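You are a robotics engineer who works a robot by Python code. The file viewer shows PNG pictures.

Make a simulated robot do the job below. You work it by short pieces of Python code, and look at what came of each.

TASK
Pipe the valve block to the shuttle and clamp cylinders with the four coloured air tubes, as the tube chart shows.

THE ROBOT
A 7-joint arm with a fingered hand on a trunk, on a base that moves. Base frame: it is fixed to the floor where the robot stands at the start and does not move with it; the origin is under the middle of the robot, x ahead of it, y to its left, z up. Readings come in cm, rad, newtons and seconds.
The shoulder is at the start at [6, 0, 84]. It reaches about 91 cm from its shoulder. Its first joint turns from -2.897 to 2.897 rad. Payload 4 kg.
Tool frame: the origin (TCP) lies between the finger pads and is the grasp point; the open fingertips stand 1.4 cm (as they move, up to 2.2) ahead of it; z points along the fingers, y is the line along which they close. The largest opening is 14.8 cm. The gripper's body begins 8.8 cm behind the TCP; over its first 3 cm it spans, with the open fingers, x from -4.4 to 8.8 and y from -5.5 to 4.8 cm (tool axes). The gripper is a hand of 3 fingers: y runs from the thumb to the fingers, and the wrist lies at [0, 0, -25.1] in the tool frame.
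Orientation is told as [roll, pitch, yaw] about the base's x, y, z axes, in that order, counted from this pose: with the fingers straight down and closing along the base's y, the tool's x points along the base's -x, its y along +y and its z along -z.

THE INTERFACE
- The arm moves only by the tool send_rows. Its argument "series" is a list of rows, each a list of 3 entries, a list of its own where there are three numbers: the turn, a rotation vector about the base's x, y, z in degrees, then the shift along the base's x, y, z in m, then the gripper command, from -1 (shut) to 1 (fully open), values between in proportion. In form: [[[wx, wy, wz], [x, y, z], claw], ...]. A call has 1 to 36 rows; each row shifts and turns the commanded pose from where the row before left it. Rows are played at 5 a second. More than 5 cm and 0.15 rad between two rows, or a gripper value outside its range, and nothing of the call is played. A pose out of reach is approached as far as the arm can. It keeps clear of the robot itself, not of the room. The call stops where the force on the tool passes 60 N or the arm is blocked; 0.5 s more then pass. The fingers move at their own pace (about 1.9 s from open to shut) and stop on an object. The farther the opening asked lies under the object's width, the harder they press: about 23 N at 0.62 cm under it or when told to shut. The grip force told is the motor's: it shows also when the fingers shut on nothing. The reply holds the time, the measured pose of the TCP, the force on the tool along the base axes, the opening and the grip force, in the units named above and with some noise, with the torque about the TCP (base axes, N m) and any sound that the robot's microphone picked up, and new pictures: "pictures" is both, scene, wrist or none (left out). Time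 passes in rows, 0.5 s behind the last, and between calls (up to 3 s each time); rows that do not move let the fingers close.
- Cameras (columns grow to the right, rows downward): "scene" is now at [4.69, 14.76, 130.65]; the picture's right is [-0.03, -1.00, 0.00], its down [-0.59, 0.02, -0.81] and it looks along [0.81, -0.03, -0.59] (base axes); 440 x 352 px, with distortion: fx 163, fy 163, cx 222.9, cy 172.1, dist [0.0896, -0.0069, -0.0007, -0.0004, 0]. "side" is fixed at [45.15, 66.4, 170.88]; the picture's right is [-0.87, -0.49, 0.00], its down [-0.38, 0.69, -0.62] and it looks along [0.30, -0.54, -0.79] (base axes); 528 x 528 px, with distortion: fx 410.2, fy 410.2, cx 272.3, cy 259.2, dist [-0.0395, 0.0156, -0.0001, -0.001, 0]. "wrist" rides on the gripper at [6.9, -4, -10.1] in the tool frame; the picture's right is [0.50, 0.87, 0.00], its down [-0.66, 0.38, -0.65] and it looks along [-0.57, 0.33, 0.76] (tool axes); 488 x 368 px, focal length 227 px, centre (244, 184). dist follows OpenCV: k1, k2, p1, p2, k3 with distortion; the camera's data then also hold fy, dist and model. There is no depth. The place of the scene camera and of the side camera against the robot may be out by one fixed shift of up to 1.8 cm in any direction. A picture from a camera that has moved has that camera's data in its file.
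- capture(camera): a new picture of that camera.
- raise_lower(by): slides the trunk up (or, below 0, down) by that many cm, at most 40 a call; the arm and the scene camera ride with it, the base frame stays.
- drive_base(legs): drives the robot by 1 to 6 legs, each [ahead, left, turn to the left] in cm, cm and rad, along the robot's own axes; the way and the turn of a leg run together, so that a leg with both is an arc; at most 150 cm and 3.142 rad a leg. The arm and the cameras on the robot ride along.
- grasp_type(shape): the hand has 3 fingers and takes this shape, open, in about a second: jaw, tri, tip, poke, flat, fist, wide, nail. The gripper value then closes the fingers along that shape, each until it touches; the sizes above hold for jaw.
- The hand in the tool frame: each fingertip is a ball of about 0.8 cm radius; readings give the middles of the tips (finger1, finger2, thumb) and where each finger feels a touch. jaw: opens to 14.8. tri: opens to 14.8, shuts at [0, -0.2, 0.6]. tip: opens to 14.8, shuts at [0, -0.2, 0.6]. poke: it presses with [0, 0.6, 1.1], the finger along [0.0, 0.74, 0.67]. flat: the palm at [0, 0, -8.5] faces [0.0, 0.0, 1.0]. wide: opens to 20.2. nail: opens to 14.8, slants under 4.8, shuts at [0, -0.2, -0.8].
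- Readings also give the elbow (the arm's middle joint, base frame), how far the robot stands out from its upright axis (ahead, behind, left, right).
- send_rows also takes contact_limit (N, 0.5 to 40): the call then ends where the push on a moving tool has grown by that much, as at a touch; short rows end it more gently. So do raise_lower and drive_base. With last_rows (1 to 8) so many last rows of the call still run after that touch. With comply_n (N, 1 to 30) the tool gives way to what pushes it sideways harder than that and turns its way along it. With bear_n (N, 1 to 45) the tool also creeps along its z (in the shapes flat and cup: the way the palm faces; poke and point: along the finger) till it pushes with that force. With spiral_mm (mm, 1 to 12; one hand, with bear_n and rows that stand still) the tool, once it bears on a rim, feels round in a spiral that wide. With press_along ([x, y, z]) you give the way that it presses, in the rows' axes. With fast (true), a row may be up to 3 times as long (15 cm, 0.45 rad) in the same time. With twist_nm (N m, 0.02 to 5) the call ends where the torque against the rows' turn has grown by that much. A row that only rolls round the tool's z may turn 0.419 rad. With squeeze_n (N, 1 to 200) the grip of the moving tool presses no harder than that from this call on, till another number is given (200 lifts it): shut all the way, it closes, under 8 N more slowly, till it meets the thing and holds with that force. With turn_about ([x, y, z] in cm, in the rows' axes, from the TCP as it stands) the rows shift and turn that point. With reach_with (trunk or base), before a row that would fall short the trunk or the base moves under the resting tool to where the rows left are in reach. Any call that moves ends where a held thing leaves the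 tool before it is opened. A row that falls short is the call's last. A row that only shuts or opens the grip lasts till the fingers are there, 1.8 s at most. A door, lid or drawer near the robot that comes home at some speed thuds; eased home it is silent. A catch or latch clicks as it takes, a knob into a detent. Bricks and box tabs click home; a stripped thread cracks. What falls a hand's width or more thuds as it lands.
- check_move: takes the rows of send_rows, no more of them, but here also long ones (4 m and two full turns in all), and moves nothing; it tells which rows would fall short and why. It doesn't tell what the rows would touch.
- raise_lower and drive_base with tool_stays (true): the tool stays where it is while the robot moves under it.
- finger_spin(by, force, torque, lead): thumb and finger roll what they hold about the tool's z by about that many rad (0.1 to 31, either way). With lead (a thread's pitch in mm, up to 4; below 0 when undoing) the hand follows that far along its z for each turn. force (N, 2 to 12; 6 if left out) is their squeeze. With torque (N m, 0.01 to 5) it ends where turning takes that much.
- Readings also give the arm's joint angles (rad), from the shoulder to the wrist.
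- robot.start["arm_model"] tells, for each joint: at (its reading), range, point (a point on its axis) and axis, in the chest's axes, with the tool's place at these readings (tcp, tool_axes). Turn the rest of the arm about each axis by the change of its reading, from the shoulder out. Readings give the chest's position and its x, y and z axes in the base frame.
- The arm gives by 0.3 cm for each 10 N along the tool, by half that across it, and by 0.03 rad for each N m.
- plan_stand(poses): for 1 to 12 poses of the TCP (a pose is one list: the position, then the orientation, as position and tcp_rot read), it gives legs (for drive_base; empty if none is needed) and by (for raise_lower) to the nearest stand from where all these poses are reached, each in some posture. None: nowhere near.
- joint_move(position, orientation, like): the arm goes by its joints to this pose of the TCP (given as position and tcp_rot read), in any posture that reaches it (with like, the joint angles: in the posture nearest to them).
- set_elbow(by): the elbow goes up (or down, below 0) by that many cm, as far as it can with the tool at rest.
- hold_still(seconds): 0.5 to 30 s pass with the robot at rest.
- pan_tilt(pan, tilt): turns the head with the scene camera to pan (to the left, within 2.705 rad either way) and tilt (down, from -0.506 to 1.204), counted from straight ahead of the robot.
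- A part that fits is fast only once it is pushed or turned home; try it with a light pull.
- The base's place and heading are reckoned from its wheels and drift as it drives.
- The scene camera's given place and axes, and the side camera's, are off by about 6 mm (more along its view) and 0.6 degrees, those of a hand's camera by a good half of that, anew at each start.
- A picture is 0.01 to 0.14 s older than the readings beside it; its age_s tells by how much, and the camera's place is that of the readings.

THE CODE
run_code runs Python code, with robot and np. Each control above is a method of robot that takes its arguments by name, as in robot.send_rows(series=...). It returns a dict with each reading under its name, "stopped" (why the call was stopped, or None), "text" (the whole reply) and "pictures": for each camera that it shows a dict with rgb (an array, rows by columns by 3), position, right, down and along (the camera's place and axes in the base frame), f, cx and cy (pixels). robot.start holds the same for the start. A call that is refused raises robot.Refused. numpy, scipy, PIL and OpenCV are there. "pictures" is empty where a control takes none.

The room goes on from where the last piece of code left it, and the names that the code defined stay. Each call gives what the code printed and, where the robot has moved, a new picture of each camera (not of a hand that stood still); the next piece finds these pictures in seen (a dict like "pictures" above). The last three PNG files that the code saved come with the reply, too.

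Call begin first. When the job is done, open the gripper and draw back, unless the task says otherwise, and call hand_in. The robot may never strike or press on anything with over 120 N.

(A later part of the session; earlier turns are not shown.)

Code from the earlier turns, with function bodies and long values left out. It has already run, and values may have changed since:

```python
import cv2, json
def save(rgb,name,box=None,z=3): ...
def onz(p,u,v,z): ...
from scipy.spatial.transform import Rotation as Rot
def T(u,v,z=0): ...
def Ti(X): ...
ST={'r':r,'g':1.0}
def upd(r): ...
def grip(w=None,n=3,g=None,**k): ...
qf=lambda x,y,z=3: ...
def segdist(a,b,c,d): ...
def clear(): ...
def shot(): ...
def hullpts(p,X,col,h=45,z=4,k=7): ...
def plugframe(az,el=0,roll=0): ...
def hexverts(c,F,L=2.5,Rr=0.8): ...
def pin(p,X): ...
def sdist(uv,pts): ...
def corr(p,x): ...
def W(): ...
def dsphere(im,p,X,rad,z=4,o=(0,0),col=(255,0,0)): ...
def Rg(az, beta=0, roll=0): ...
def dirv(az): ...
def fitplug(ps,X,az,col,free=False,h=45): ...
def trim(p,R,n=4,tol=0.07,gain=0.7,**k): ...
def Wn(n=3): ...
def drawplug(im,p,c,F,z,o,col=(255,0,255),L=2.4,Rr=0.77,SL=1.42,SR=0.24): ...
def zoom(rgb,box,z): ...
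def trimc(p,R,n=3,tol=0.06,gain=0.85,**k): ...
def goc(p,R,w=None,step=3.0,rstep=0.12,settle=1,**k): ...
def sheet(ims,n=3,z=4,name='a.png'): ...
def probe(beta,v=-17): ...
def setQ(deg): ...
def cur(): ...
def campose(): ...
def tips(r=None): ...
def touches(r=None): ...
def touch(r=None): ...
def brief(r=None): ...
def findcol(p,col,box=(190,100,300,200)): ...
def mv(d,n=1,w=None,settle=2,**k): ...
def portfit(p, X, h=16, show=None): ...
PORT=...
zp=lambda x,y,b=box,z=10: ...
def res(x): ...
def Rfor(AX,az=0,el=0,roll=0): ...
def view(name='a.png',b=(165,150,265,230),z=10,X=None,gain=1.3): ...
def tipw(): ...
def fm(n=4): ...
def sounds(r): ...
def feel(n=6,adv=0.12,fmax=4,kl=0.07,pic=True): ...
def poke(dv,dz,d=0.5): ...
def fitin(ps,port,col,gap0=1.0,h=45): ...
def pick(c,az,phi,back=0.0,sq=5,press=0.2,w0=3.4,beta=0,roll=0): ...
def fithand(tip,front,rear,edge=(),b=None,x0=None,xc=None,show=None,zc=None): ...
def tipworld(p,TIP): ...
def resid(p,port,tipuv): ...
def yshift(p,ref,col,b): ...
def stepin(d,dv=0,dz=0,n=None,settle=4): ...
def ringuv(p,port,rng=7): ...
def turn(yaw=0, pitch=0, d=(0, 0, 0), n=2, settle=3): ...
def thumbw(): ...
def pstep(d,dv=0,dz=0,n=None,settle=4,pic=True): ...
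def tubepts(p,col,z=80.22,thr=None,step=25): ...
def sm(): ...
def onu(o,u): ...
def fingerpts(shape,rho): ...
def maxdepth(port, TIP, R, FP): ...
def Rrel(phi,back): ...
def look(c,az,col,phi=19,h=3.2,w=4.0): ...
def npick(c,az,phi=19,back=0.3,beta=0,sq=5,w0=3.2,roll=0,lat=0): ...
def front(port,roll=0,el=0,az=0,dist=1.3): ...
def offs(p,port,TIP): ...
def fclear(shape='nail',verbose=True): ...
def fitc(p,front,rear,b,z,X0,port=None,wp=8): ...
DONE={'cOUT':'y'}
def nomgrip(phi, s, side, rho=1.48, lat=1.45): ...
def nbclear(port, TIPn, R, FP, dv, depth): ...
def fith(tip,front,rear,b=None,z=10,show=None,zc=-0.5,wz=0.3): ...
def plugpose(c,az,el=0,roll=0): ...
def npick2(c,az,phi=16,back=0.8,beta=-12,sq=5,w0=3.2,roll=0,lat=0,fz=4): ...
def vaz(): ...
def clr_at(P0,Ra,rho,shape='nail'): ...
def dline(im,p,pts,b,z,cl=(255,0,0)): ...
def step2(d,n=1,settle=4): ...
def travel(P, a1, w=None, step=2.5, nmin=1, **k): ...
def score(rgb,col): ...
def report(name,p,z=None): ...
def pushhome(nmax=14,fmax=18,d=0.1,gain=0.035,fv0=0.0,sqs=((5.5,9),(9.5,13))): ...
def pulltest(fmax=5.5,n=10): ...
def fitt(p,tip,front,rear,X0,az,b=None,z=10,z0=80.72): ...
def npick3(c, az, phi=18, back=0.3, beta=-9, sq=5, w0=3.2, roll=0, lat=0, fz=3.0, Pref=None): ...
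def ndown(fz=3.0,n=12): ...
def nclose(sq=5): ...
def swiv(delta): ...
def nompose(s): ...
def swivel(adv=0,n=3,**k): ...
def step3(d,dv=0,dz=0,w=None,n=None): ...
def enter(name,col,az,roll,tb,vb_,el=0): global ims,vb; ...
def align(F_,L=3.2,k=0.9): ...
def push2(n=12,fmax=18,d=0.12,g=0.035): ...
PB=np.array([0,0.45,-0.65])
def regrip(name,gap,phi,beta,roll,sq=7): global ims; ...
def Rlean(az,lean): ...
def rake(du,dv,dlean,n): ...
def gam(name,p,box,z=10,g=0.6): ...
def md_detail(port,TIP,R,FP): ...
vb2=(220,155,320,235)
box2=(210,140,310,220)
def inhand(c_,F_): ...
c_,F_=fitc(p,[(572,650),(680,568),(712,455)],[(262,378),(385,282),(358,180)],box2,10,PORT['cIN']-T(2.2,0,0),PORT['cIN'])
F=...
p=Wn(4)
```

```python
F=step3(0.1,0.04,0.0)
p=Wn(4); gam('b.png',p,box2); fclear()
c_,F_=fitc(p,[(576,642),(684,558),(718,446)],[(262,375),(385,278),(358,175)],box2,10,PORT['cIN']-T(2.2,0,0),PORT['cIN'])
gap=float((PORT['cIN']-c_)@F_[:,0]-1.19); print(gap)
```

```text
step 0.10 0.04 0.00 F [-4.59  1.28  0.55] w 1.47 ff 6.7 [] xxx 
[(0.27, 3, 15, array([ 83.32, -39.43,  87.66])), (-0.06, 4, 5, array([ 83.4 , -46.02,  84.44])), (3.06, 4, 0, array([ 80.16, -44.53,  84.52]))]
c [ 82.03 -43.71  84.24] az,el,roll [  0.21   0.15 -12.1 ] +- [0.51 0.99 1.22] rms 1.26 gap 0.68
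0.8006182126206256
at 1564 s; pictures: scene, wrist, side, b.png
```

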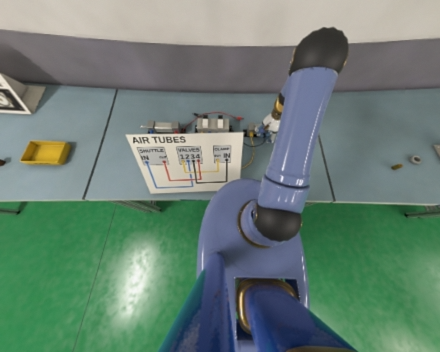

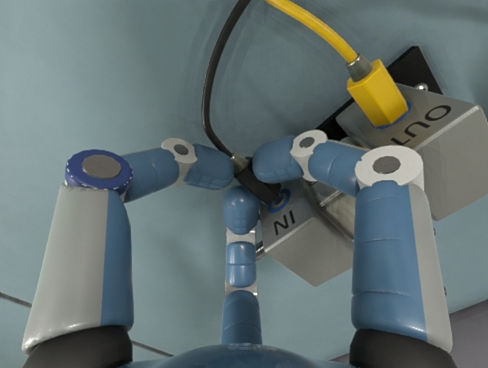

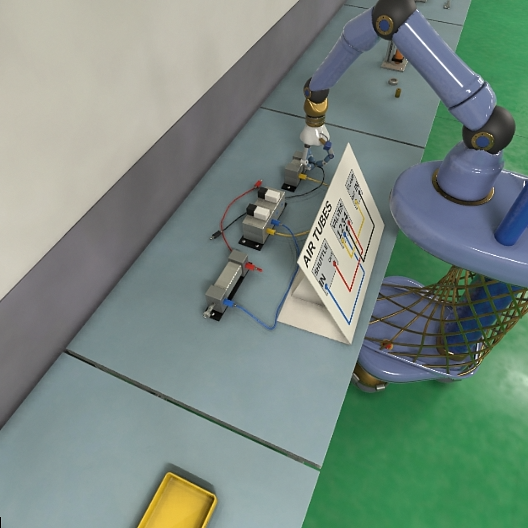

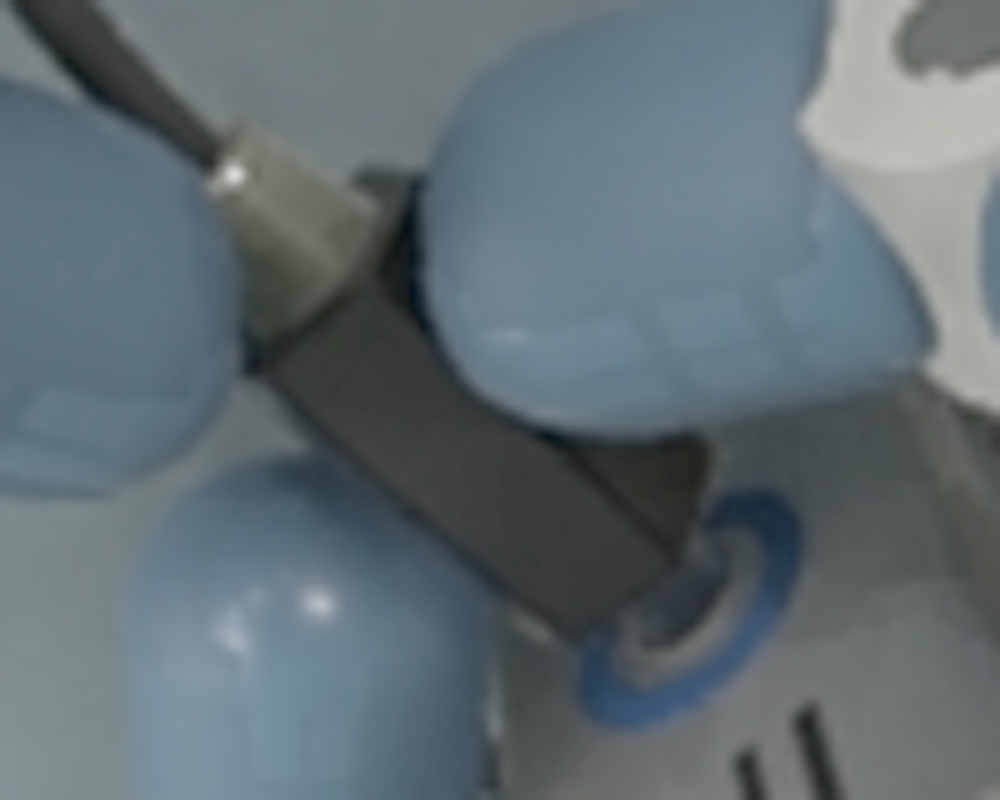

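```python
ims=[]
regrip('cIN',0.72,6,0,6)
sheet(ims,2,1.5)
```

```text
step -0.25 0.00 0.00 F [-0.63  1.59  0.31] w 1.45 ff 6.5 [] xxx 
uvz [ 81.43 -44.    83.76] F [-0.6   1.13  0.4 ] w 1.98 ff 0.0 clr 20.7 []
uvz [ 80.95 -43.99  83.65] F [-0.32 -0.23  0.12] w 2.29 ff 0.0 clr 20.6 []
   tips [[1.69, 0.98, -0.75], [-1.79, 1.0, -0.9], [-0.04, -2.09, -0.81]] touch [None, None, None]
move [-1.24  0.38  0.08]
uvz [ 79.62 -43.47  83.72] F [-0.17 -0.24  0.27] w 2.27 ff 0.1 clr 19.0 []
   tips [[1.69, 0.98, -0.75], [-1.79, 1.0, -0.9], [-0.04, -2.09, -0.81]] touch [None, None, None]
uvz [ 79.64 -43.48  83.73] F [-0.35 -0.16  0.11] w 1.38 ff 0.0 clr 19.0 []
   tips [[1.31, 0.82, -0.82], [-1.31, 0.72, -0.81], [0.0, -1.45, -0.81]] touch [None, [-0.67, 1.07, -0.46], None]
uvz [ 79.61 -43.47  83.72] F [-1.03  0.11  0.11] w 0.28 ff 1.4 clr 19.0 []
   tips [[0.85, 0.36, -0.78], [-0.88, 0.3, -0.76], [0.05, -0.89, -0.95]] touch [[0.28, 0.52, -0.4], [-0.25, 0.49, -0.27], None]
[(1.77, 3, 16, array([ 81.7 , -39.39,  88.25])), (1.63, 4, 11, array([ 81.8 , -46.78,  85.65])), (4.47, 4, 0, array([ 78.75, -43.76,  84.62]))]
at 1572 s; pictures: scene, wrist, side, a.png
```

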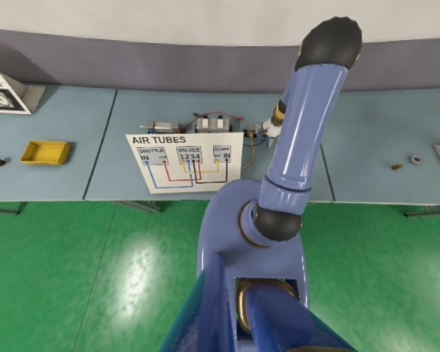

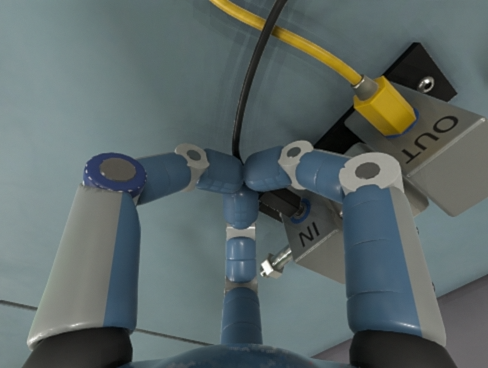

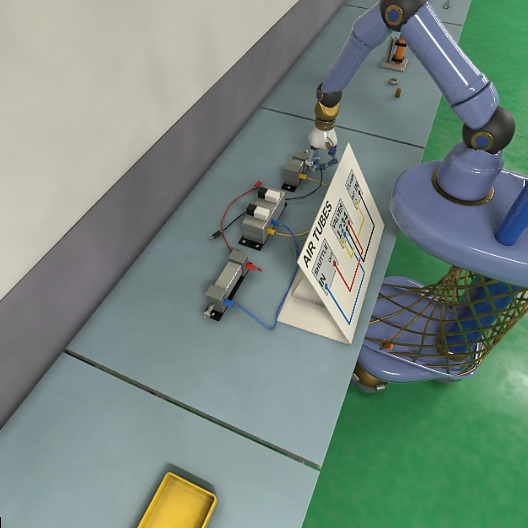

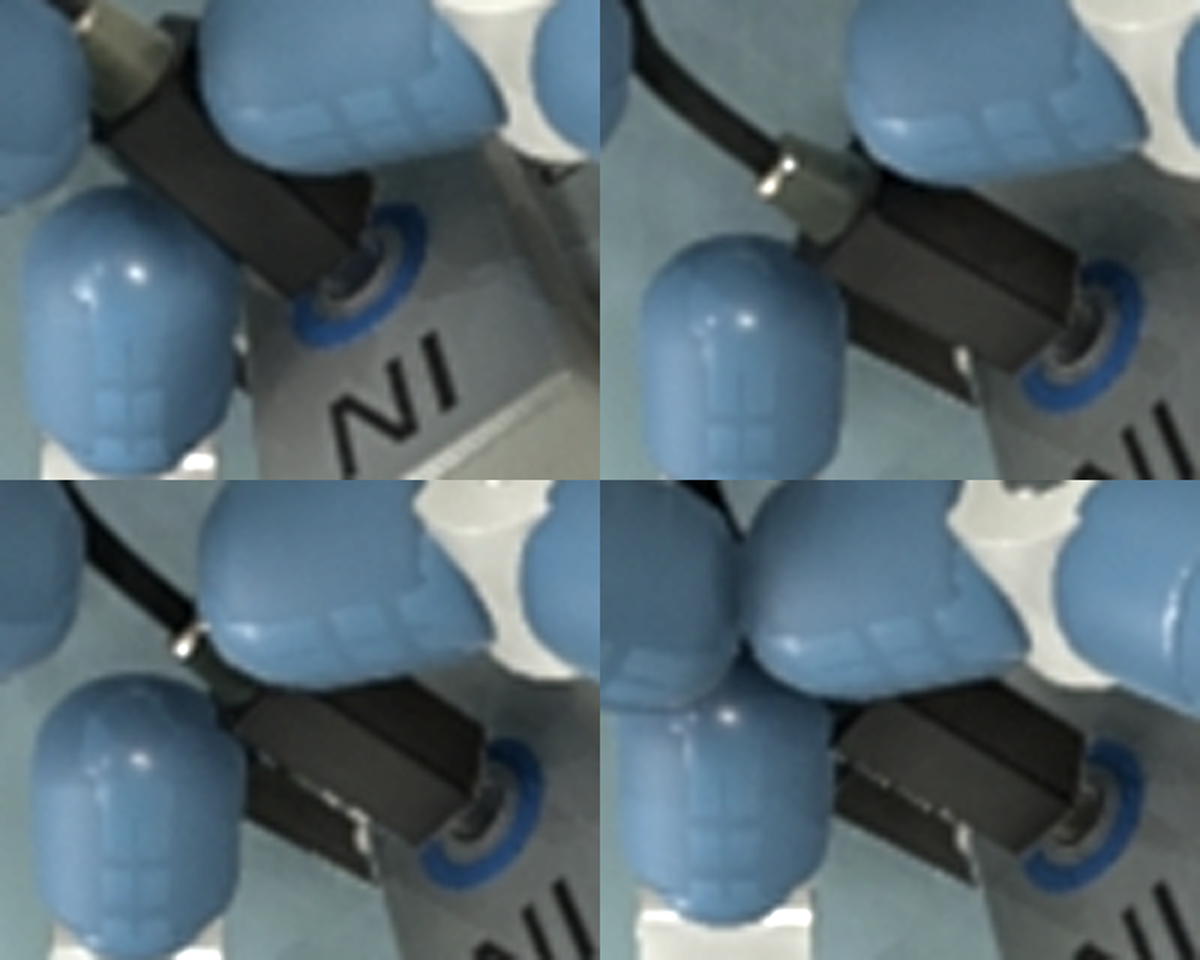

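```python
ims=[]
r=grip(1.5,n=3); r=mv([0,0,-0.4],2,settle=3); brief()
r=grip(0.3,n=5); brief(); touch(); ims.append(view(None,vb2,4,gain=1.5)[1])
ok=push2(10); print(ok); touch(); fclear()
sheet(ims[:1]+ims[-5:],3,1)
```

```text
uvz [ 79.66 -43.55  83.4 ] F [-0.32 -0.15  0.62] w 1.54 ff 0.0 clr 19.0 []
uvz [ 79.67 -43.54  83.38] F [-1.11  0.03  0.7 ] w 0.6 ff 2.8 clr 18.9 []
   tips [[0.94, 0.49, -0.73], [-0.86, 0.4, -0.96], [-0.06, -1.01, -0.92]] touch [[0.28, 0.43, -0.66], [-0.4, 0.69, -0.68], None]
step 0.12 0.00 0.02 F [-3.58  0.11  0.89] w 0.44 ff 6.5 [] xx- 
step 0.12 0.00 0.03 F [-4.55 -0.03  1.34] w 0.28 ff 1.0 [] xx- 
step 0.12 0.00 0.05 F [-5.95 -0.44  0.62] w 0.31 ff 1.5 [] xx- 
step 0.12 0.00 0.02 F [-6.81  0.24  0.96] w 0.3 ff 1.3 [] xx- 
step 0.12 0.00 0.03 F [-7.27 -0.29  0.44] w 0.29 ff 0.6 [] xx- 
step 0.12 0.00 0.00 F [-8.77  0.05  0.76] w 0.28 ff 0.6 [] xx- 
step 0.12 0.00 0.03 F [-10.17  -0.14   0.82] w 0.27 ff 0.6 [] xx- 
step 0.12 0.00 0.03 F [-11.07  -0.35   0.5 ] w 0.26 ff 0.6 [] xx- 
step 0.12 0.00 0.02 F [-12.87  -0.26   1.06] w 0.24 ff 0.7 [] xx- 
step 0.12 0.00 0.04 F [-13.38  -0.06   0.51] w 0.24 ff 0.9 [] xx- 
False
   tips [[0.88, 0.17, -0.69], [-0.86, 0.02, -0.91], [0.01, -1.17, -0.59]] touch [[0.58, 0.44, -0.62], [-0.51, 0.48, -0.78], None]
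[(1.0, 3, 16, array([ 82.55, -39.48,  88.03])), (0.97, 4, 10, array([ 82.44, -46.54,  85.12])), (3.91, 4, 0, array([ 79.31, -43.86,  84.42]))]
at 1588 s; pictures: scene, wrist, side, a.png
```

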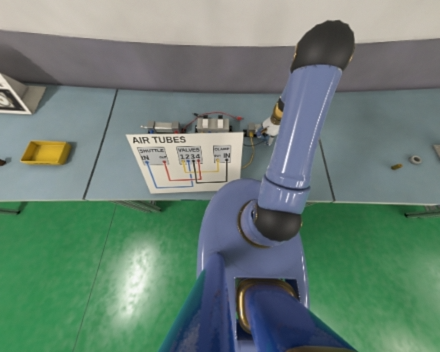

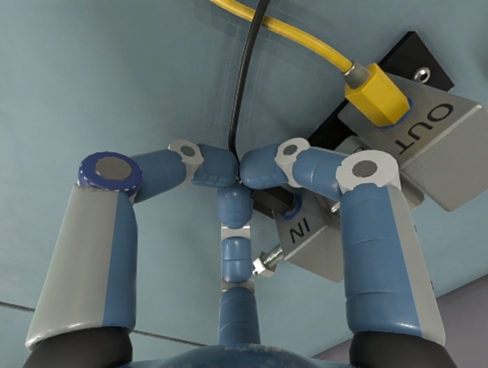

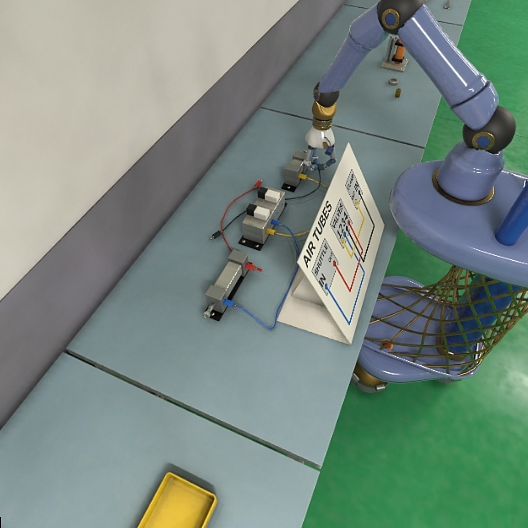

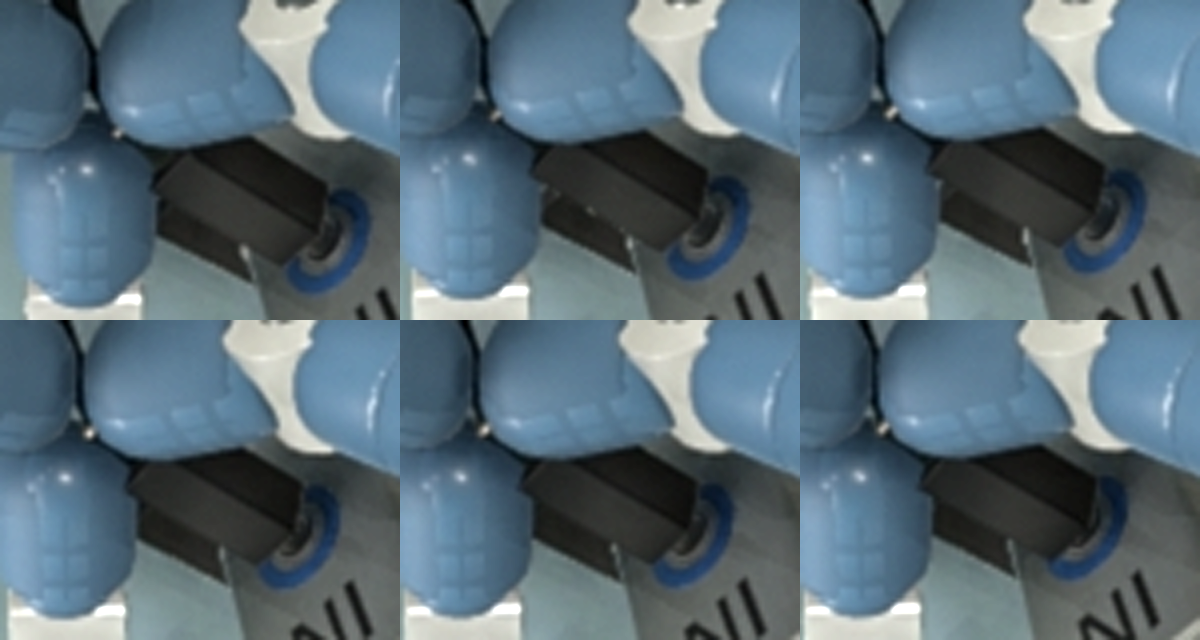

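```python
ims=[]
ok=push2(6); print(ok); fclear()
if ok:
    F=step3(0.08,0,0)
    pulltest(3.5,n=14)
p=Wn(4); gam('b.png',p,(220,150,330,240),8);
```

```text
step 0.12 0.00 0.02 F [-10.2   -0.26   0.71] w 0.24 ff 0.7 ['heard: snap'] xx- 
True
[(0.99, 3, 16, array([ 82.68, -39.62,  88.05])), (0.94, 4, 8, array([ 82.4 , -46.41,  84.8 ])), (3.78, 4, 0, array([ 79.44, -43.99,  84.43]))]
step 0.08 0.00 0.00 F [-9.89 -0.03  0.35] w 0.24 ff 0.6 [] xx- 
  pull [-9.47 -0.04  0.79] []
  pull [-6.41 -0.53  0.34] []
  pull [-5.16 -0.16  0.65] []
  pull [-3.08 -0.32  1.14] []
  pull [-1.94 -0.11  1.09] []
  pull [-0.58  0.24  1.02] []
  pull [2.01 0.25 1.72] []
  pull [3.12 0.44 1.01] []
  pull [ 2.54 -0.08  1.12] []
  pull [2.83 0.69 0.93] []
  pull [4.01 0.43 1.82] []
at 1601 s; pictures: scene, wrist, side, b.png
```

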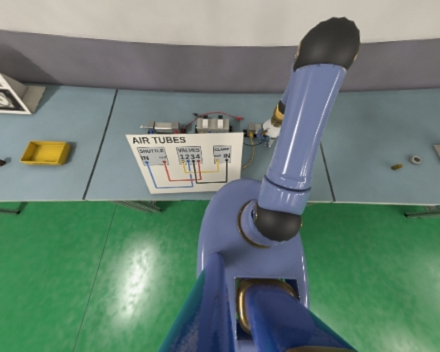

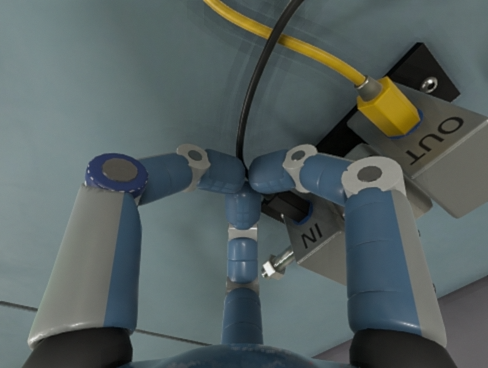

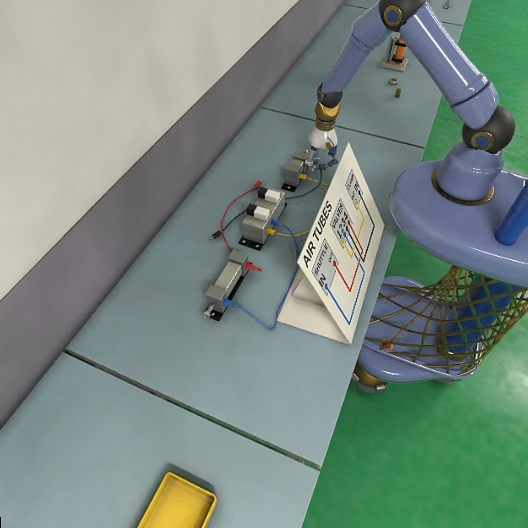

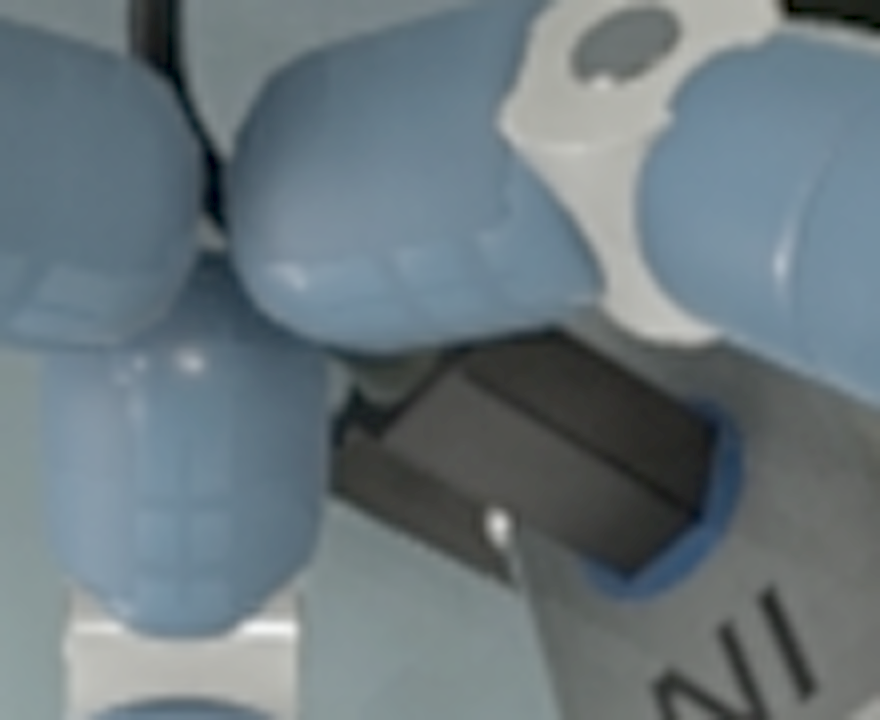

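```python
r=mv(T(0.3,0,0),1); r=grip(2.6,n=4); brief(); touch()
p=Wn(4); box3=(240,160,340,240); gam('b.png',p,box3,10)
pp_,R=cur(); r=mv(-R[:,2]*3,6,contact_limit=3); brief()
r=mv(-R[:,2]*6,5,contact_limit=3); brief(); DONE['cIN']='k'
```

```text
uvz [ 79.66 -43.74  83.68] F [0.03 0.14 0.34] w 2.53 ff 0.1 clr 19.2 []
   tips [[1.78, 1.05, -0.76], [-1.79, 1.13, -0.82], [-0.01, -2.15, -0.78]] touch [None, None, None]
uvz [ 79.85 -44.03  86.76] F [ 0.29 -0.85  0.16] w 2.53 ff 0.1 clr 19.9 []
uvz [ 79.87 -44.8   92.58] F [-0.32 -0.02 -0.06] w 2.53 ff 0.1 clr 20.0 []
at 1608 s; pictures: scene, wrist, side, b.png
```

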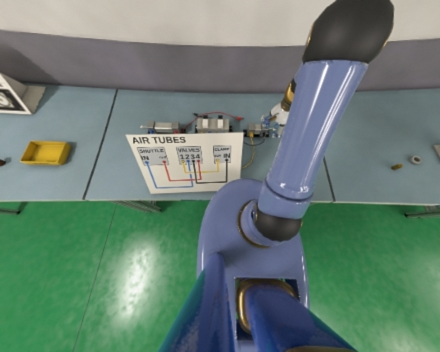

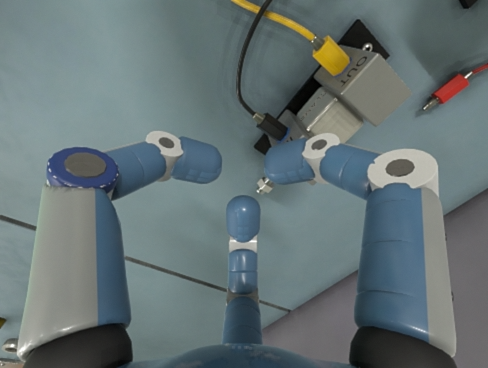

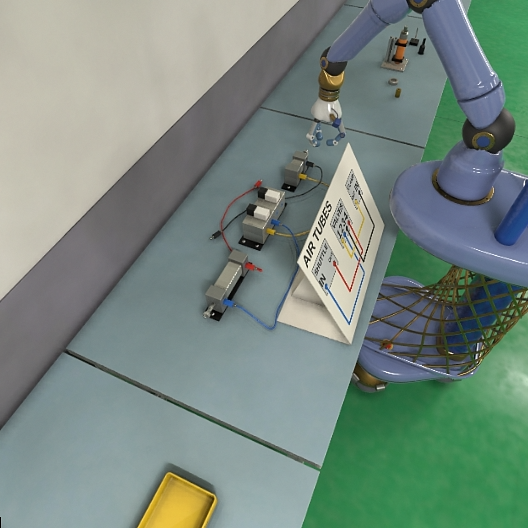

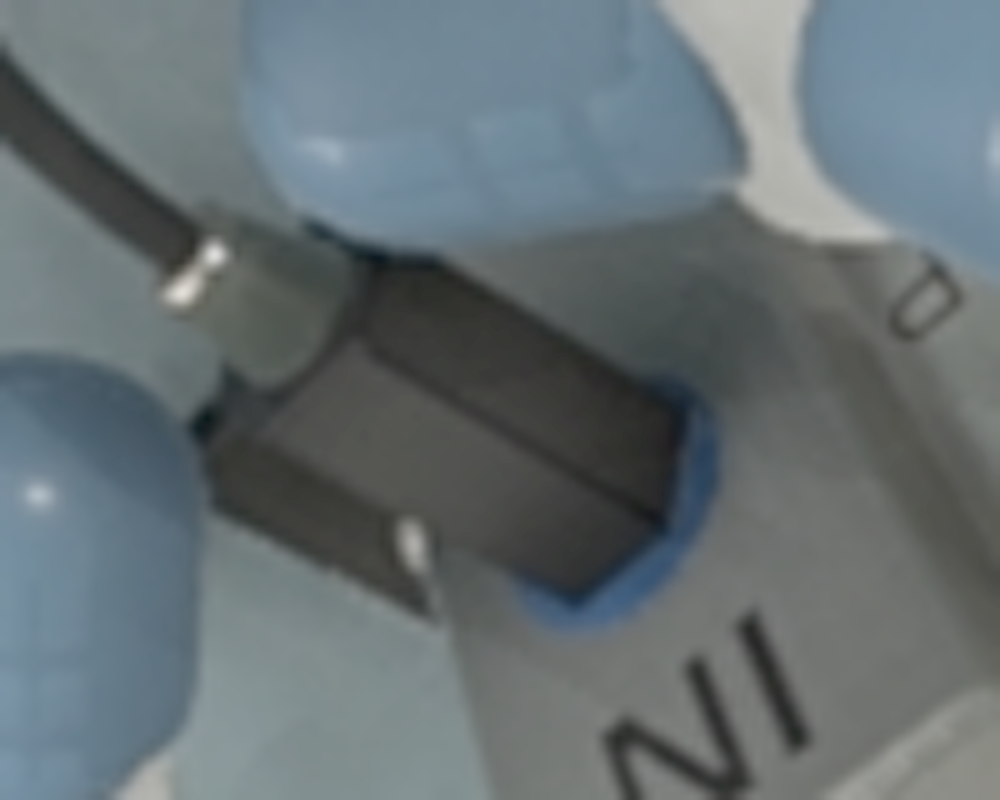

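```python
c_,F_=fitc(p,[(578,605),(668,530),(688,405)],[(255,440),(365,338)],box3,10,PORT['cIN']-T(1.4,0,0),PORT['cIN'])
im=gam(None,p,box3,10)
t=np.linspace(0,2*np.pi,60)[:,None]
uvr,q=ringuv(p,PORT['cIN']); print(uvr,q,pin(p,PORT['cIN']))
Xf=c_+1.19*F_[:,0]; print(Ti(Xf))
for g_,cl in((0,(255,0,0)),(0.15,(0,255,0))):
    uv=pin(p,Xf+g_*F_[:,0]+0.88*(np.cos(t)*dirv(90)+np.sin(t)*np.array([0,0,1.])))
    cv2.polylines(im,[np.round((uv-box3[:2]+.5)*10-.5).astype(np.int32)],True,cl,1,cv2.LINE_AA)
save(im,'a.png',None,1)
```

```text
c [ 82.56 -43.57  84.17] az,el,roll [-0.68  0.13  1.06] +- [0.56 0.78 1.37] rms 0.44 gap 0.13
[300.2  208.85] 0.5586398703779304 [[301.6  212.55]]
[ 83.75 -43.59  84.17]
at 1608 s; pictures: a.png
```

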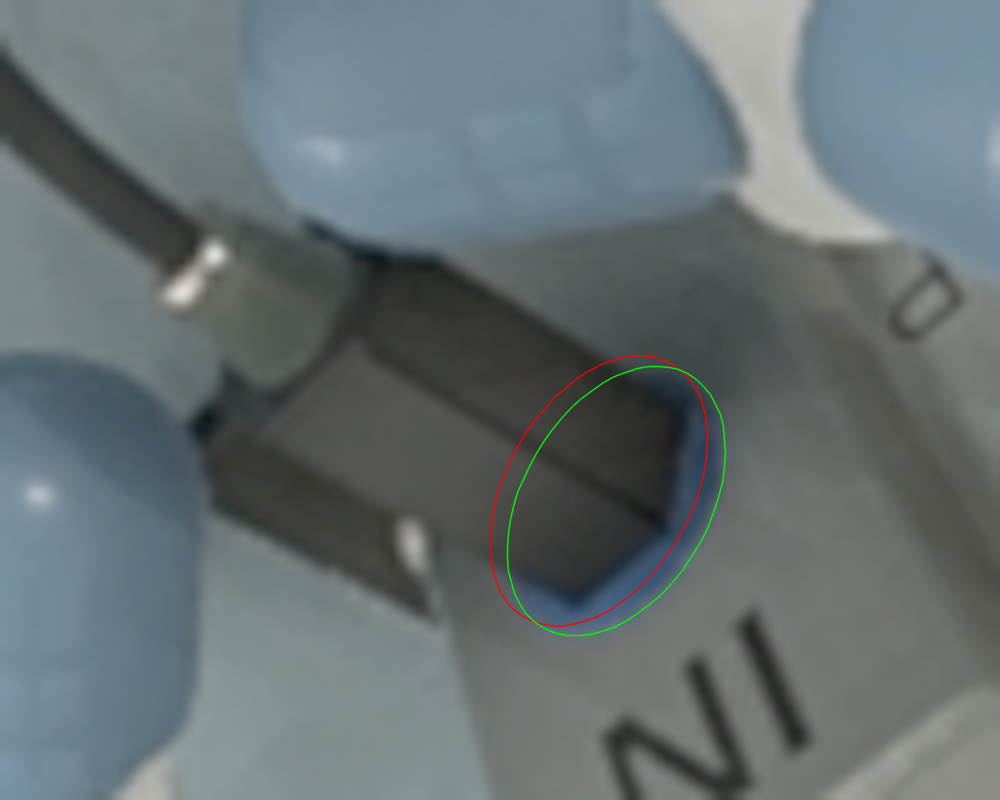

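```python
R=Rg(0,0,6)@Rot.from_euler('z',np.radians(-6)).as_matrix()
tgt=c_-(1.19+0.7)*dirv(0)-R@PB+[0,0,-0.25]; print(Ti(tgt))
r=goc(tgt-R[:,2]*3,R,step=1.0,settle=2,contact_limit=3); trimc(tgt-R[:,2]*3,R,n=2)
r=goc(tgt,R,step=0.4,settle=3,contact_limit=3); brief()
ims=[view(None,vb2,4,gain=1.5)[1]]
r=grip(1.4,n=3,squeeze_n=7); r=grip(0.3,n=5); brief(); touch(); ims.append(view(None,vb2,4,gain=1.5)[1])
ok=push2(10,fmax=15.5,d=0.15); print(ok); touch(); fclear()
sheet(ims[:2]+ims[-4:],3,1)
```

```text
[ 80.22 -43.55  83.26]
uvz [ 80.25 -43.5   83.47] F [ 0.15 -0.79 -0.02] w 2.53 ff 0.0 clr 19.1 []
uvz [ 80.21 -43.52  83.43] F [-1.4  -0.53  0.2 ] w 0.67 ff 3.4 clr 19.1 []
   tips [[0.92, 0.48, -0.8], [-1.04, 0.39, -0.91], [-0.03, -1.12, -0.79]] touch [[0.34, 0.62, -0.78], [-0.76, 0.9, -0.91], None]
step 0.15 -0.02 0.00 F [-2.55 -0.57  0.12] w 0.59 ff 6.2 [] xx- 
step 0.15 -0.02 0.00 F [-3.84 -0.12  0.22] w 0.58 ff 7.0 [] xx- 
step 0.15 0.00 0.00 F [-6.28 -0.11  0.12] w 0.58 ff 6.5 [] xx- 
step 0.15 0.00 0.00 F [-7.28 -0.55  0.12] w 0.52 ff 6.5 [] xx- 
step 0.15 -0.02 0.00 F [-9.51 -0.23 -0.31] w 0.51 ff 7.0 [] xx- 
step 0.15 0.00 0.00 F [-11.45  -0.25  -0.09] w 0.49 ff 6.3 [] xx- 
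step 0.15 0.00 0.00 F [-13.25   0.29  -0.07] w 0.48 ff 7.1 [] xx- 
step 0.15 0.00 0.00 F [-14.62  -0.29   0.03] w 0.35 ff 4.1 [] xx- 
step 0.15 0.00 0.00 F [-16.15  -0.69   0.31] w 0.29 ff 0.7 [] xx- 
False
   tips [[0.95, 0.11, -0.74], [-1.0, -0.24, -0.92], [-0.03, -1.21, -0.72]] touch [[0.54, 0.42, -0.74], [-0.83, 0.31, -0.9], None]
[(0.55, 3, 16, array([ 83.  , -39.32,  87.91])), (0.49, 4, 8, array([ 82.85, -46.29,  84.67])), (3.48, 4, 0, array([ 79.74, -43.76,  84.29]))]
at 1628 s; pictures: scene, wrist, side, a.png
```

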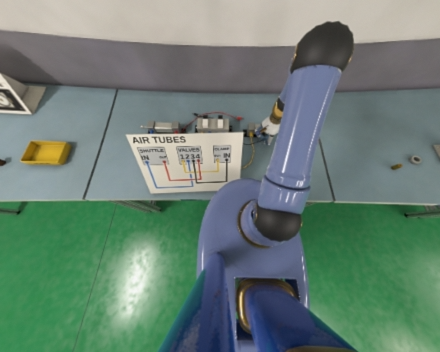

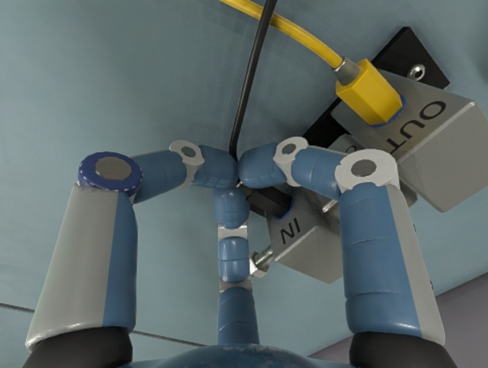

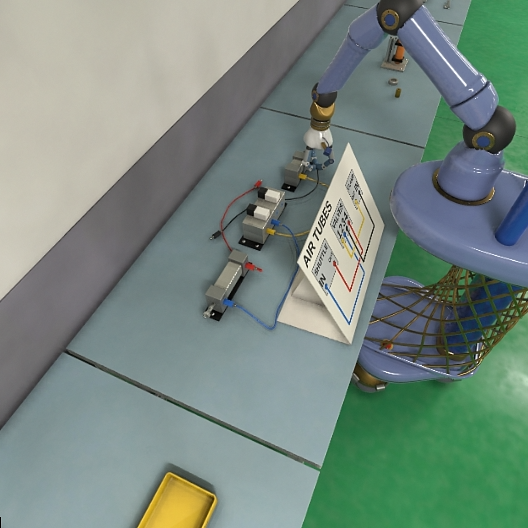

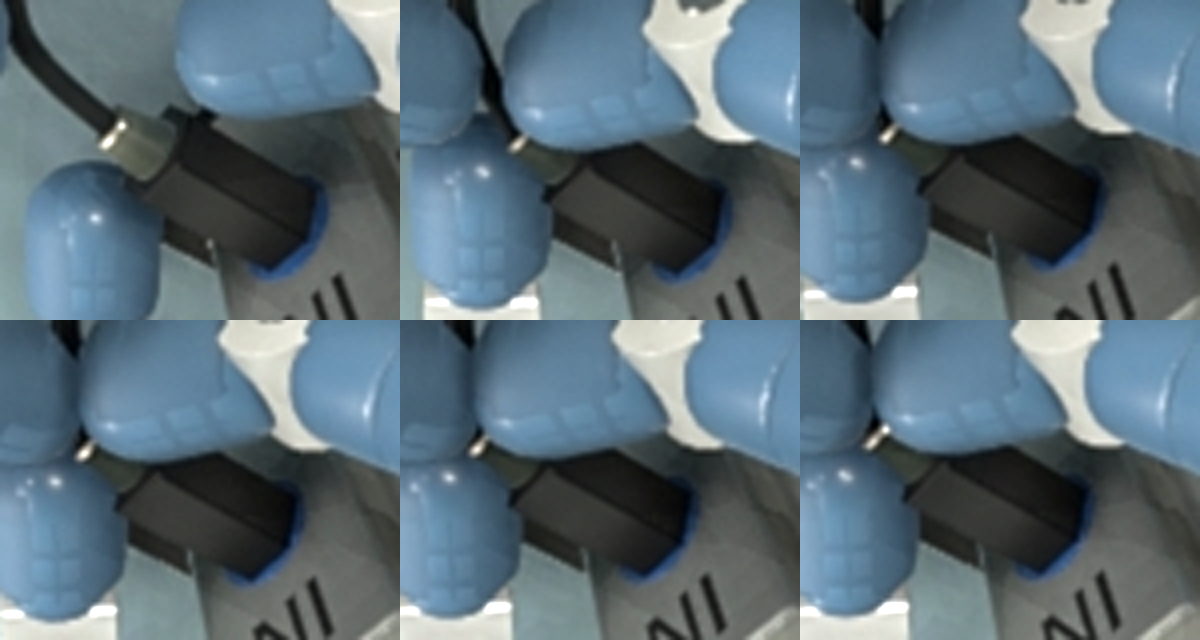

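```python
r=mv(T(-0.9,0,0),4,settle=3); brief()
r=grip(1.6,n=3); r=mv(T(-0.4,0,0),2,w=2.5,settle=3); brief()
p=Wn(4); gam('b.png',p,box3,10)
pp_,R=cur(); r=mv(-R[:,2]*3,6,contact_limit=3); brief()
r=mv(-R[:,2]*10,6,contact_limit=3); brief()
```

```text
uvz [ 80.64 -43.52  83.4 ] F [-3.99 -2.76  0.34] w 0.22 ff 0.4 clr 19.2 []
uvz [ 80.17 -43.53  83.43] F [-0.06  0.15 -0.05] w 2.51 ff 0.0 clr 19.0 []
uvz [ 80.26 -43.69  86.37] F [ 0.19 -0.04 -0.04] w 2.51 ff 0.1 clr 19.8 []
uvz [ 80.21 -44.67  96.18] F [-0.26  0.04  0.02] w 2.51 ff 0.1 clr 19.7 []
at 1640 s; pictures: scene, wrist, side, b.png
```

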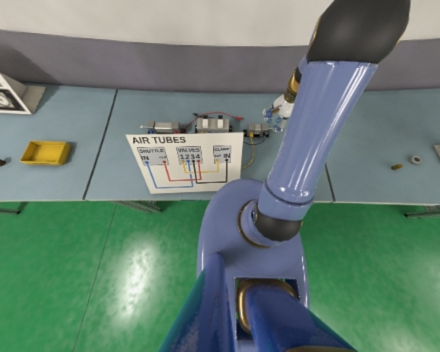

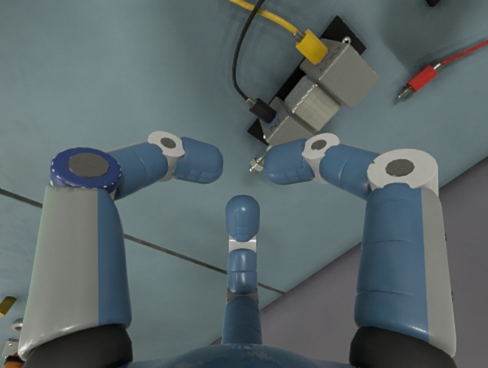

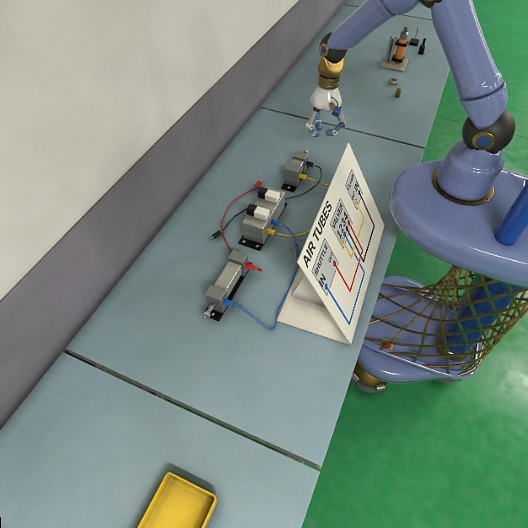

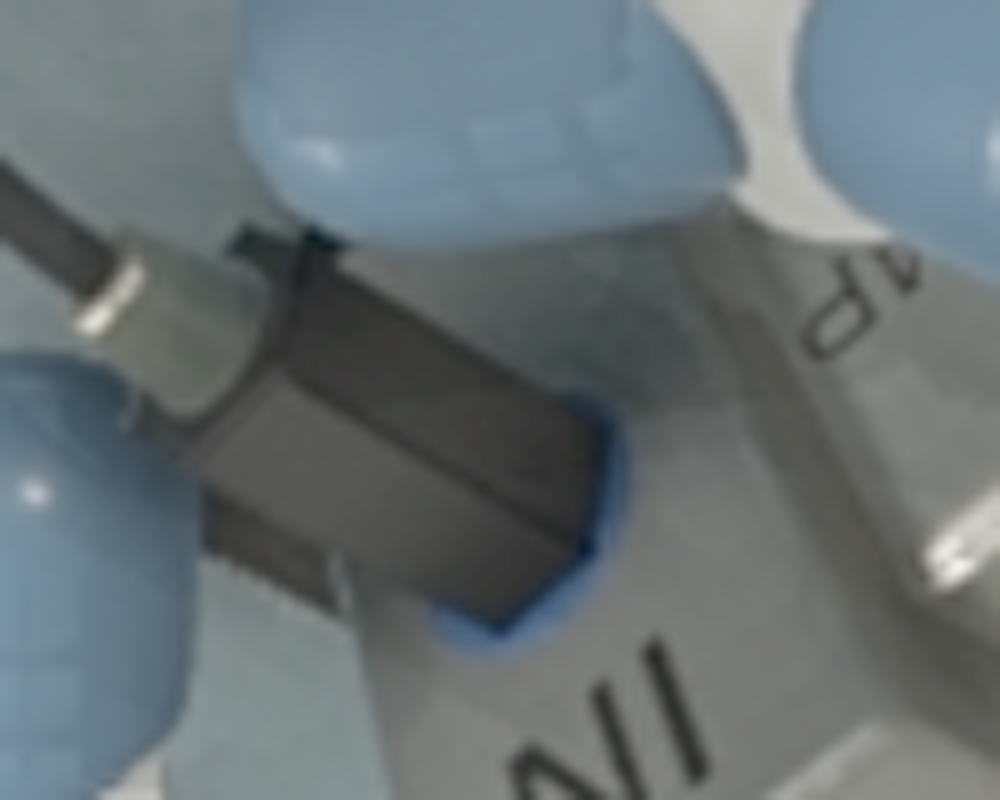

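```python
r=goc(T(91,-40,99),Rg(0),step=2.5,settle=2,contact_limit=5); brief()
ax=np.array(ST['r']['chest axes']); ch=np.array(ST['r']['chest position'])
d=T(31.2,-18,0)-ch*[1,1,0]; print(Ti(ch), d@ax[0], d@ax[1])
r=upd(robot.drive_base(legs=[[float(d@ax[0]),float(d@ax[1]),0]],contact_limit=10)); brief(); print(Ti(np.array(r['chest position'])), r['robot x, y, heading'],clear())
r=travel(T(95,-6,95),90,contact_limit=5)
setQ(120); print(vaz())
r=travel(T(95,-5,91),30,contact_limit=5)
p=Wn(3); save(p['rgb'],'a.png',None,2)
```

```text
uvz [ 90.99 -39.76  99.16] F [0.3  0.05 0.71] w 2.51 ff 0.0 clr 24.4 []
[ 31.44 -34.84 115.43] -0.266289396629807 16.835570748993437
uvz [ 90.49 -22.79  99.13] F [-0.54  0.56  1.2 ] w 2.51 ff 0.0 clr 22.0 []
[ 30.99 -17.86 115.36] [32.57, -14.61, 0.107] [np.float64(28.2), np.float64(26.1), np.float64(22.0)]
uvz [94.81 -5.93 94.97] F [-0.21 -0.13  0.13] w 2.51 ff 0.0 clr 23.8 []
   [np.float64(24.2), np.float64(23.8), np.float64(27.1)] [-0.141, 0.927, 0.11, 1.159, -0.094, 1.063, -1.314] chest z 115.36
-30.11460793935466
uvz [95.1  -4.98 90.99] F [ 0.11 -0.2  -0.4 ] w 2.51 ff 0.1 clr 21.3 []
   [np.float64(21.9), np.float64(21.3), np.float64(27.4)] [-0.044, 1.021, 0.326, 1.152, -0.326, 1.018, -2.217] chest z 115.36
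at 1661 s; pictures: scene, wrist, side, a.png
```

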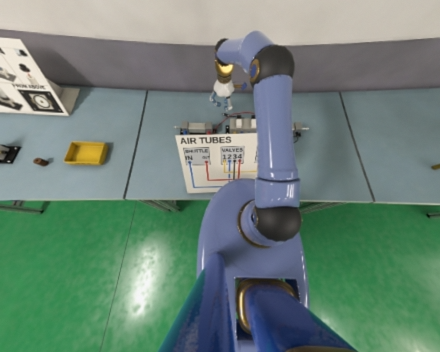

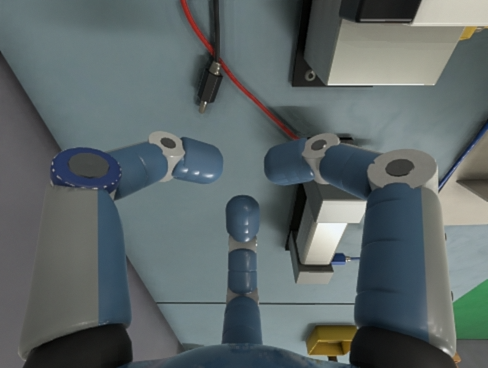

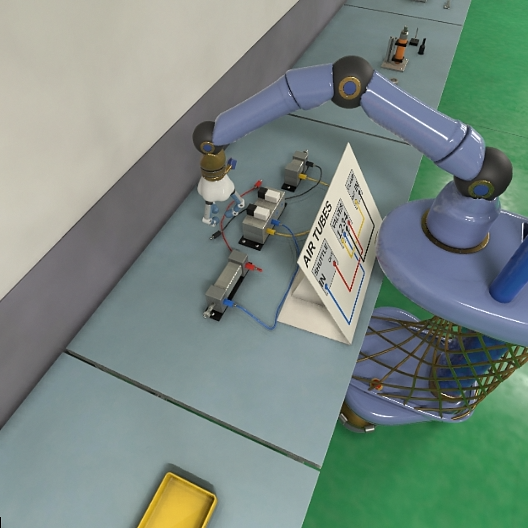

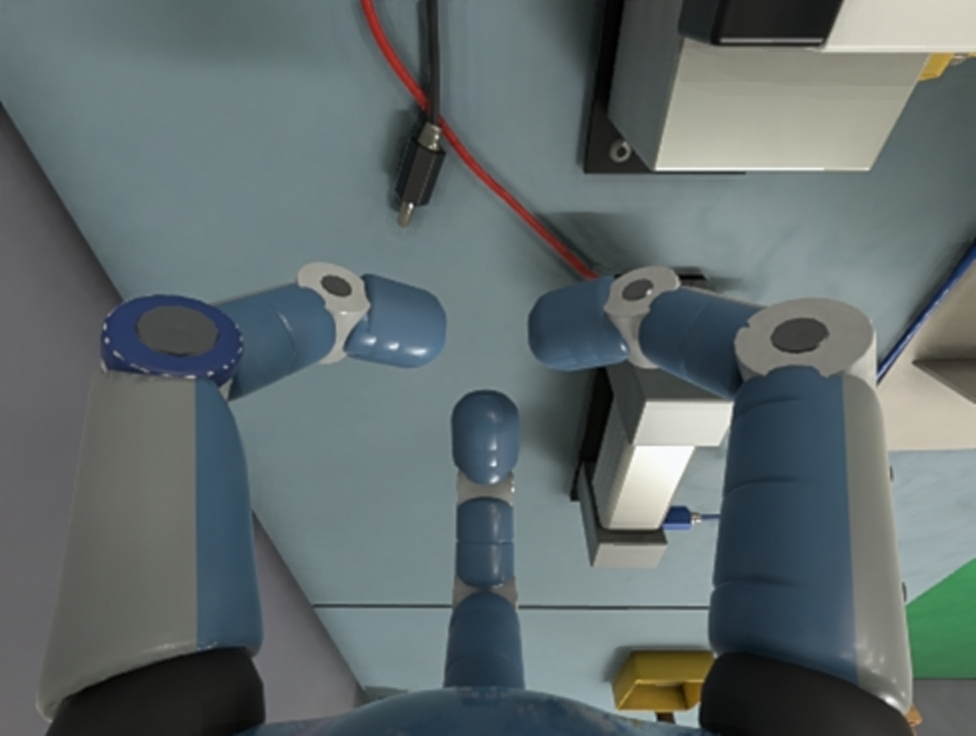

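```python
X=onz(p,420/2,175/2,80.75); tipX=onz(p,404/2,222/2,80.7); d=Ti(tipX-X); az=np.degrees(np.arctan2(d[1],d[0])); print(Ti(X),az)
RED=[onz(p,x/2,y/2,80.2) for x,y in[(368,3),(390,55),(425,105),(470,160),(530,220),(595,275)]]; print([Ti(x) for x in RED])
r=goc(X*[1,1,0]+[0,0,85.5]+T(0.5,1.0,0),Rg(50),w=3.2,step=1.2,settle=3,contact_limit=4); brief(); print(clear(),r['joint angles']); fclear()
p=Wn(4); uv=pin(p,X)[0]; box=(int(uv[0])-50,int(uv[1])-45,int(uv[0])+50,int(uv[1])+35); print(box); gam('a.png',p,box);
```

```text
[97.81 -6.28 80.75] 65.65143313271884
[array([ 99.15, -12.03,  80.2 ]), array([ 98.58, -10.49,  80.2 ]), array([97.42, -8.82, 80.2 ]), array([95.67, -6.72, 80.2 ]), array([92.91, -4.03, 80.2 ]), array([89.4, -1.1, 80.2])]
uvz [98.32 -5.47 85.39] F [ 0.38 -0.23  0.17] w 3.07 ff 0.0 clr 16.1 []
[np.float64(16.1), np.float64(16.2), np.float64(30.7)] [-0.04, 1.243, 0.382, 0.888, -0.414, 1.073, -2.592]
[(7.17, 6, 15, array([96.26, -0.06, 89.11])), (9,), (3.67, 1, 17, array([ 94.32, -10.16,  89.82]))]
(202, 79, 302, 159)
at 1665 s; pictures: scene, wrist, side, a.png
```

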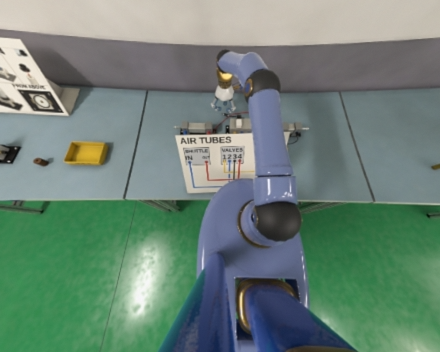

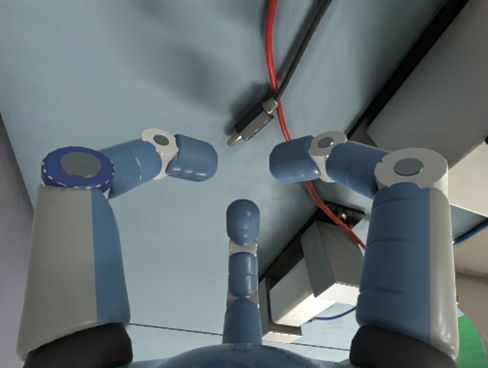

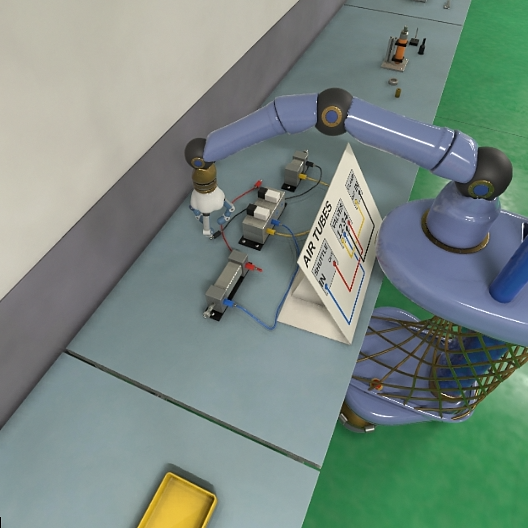

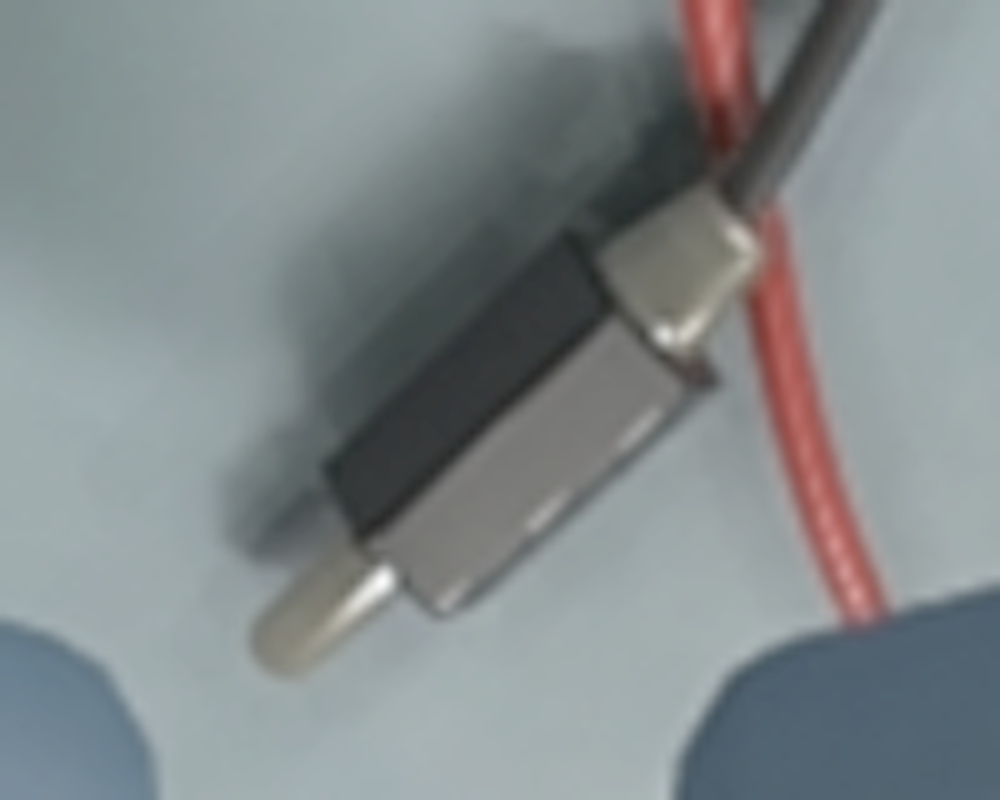

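```python
c,az=fitt(p,(290,637),[(325,470),(362,545),(440,618)],[(565,233),(612,312),(688,385),(718,380)],X,66,b=box)
res_=npick3(c,az,phi=19,back=0.28,beta=-8,roll=0); print(ST['r']['joint angles']); fclear(); touch()
p=Wn(4); box=(180,145,280,225); gam('a.png',p,box);
```

```text
plug [97.85 -6.47 80.63] az,el,roll [66.79 -1.39 -0.71] rms 0.27
[np.float64(17.0), np.float64(15.7), np.float64(27.9)]
uvz [97.29 -7.14 80.99] F [-0.2   0.15 -0.01] w 3.07 ff 0.1 clr 15.4 []
[np.float64(16.4), np.float64(15.4), np.float64(28.0)]
[0.087, 1.241, 0.424, 1.096, -0.387, 0.812, -2.616]
[(6.12, 6, 17, array([95.09, -1.85, 85.71])), (8.72, 0, 0, array([99.51, -7.71, 81.69])), (1.87, 0, 17, array([ 92.87, -12.12,  84.3 ]))]
   tips [[0.02, -2.46, -0.85], [2.09, 1.23, -0.73], [-2.06, 1.25, -0.86]] touch [None, None, None]
at 1669 s; pictures: scene, wrist, side, a.png
```

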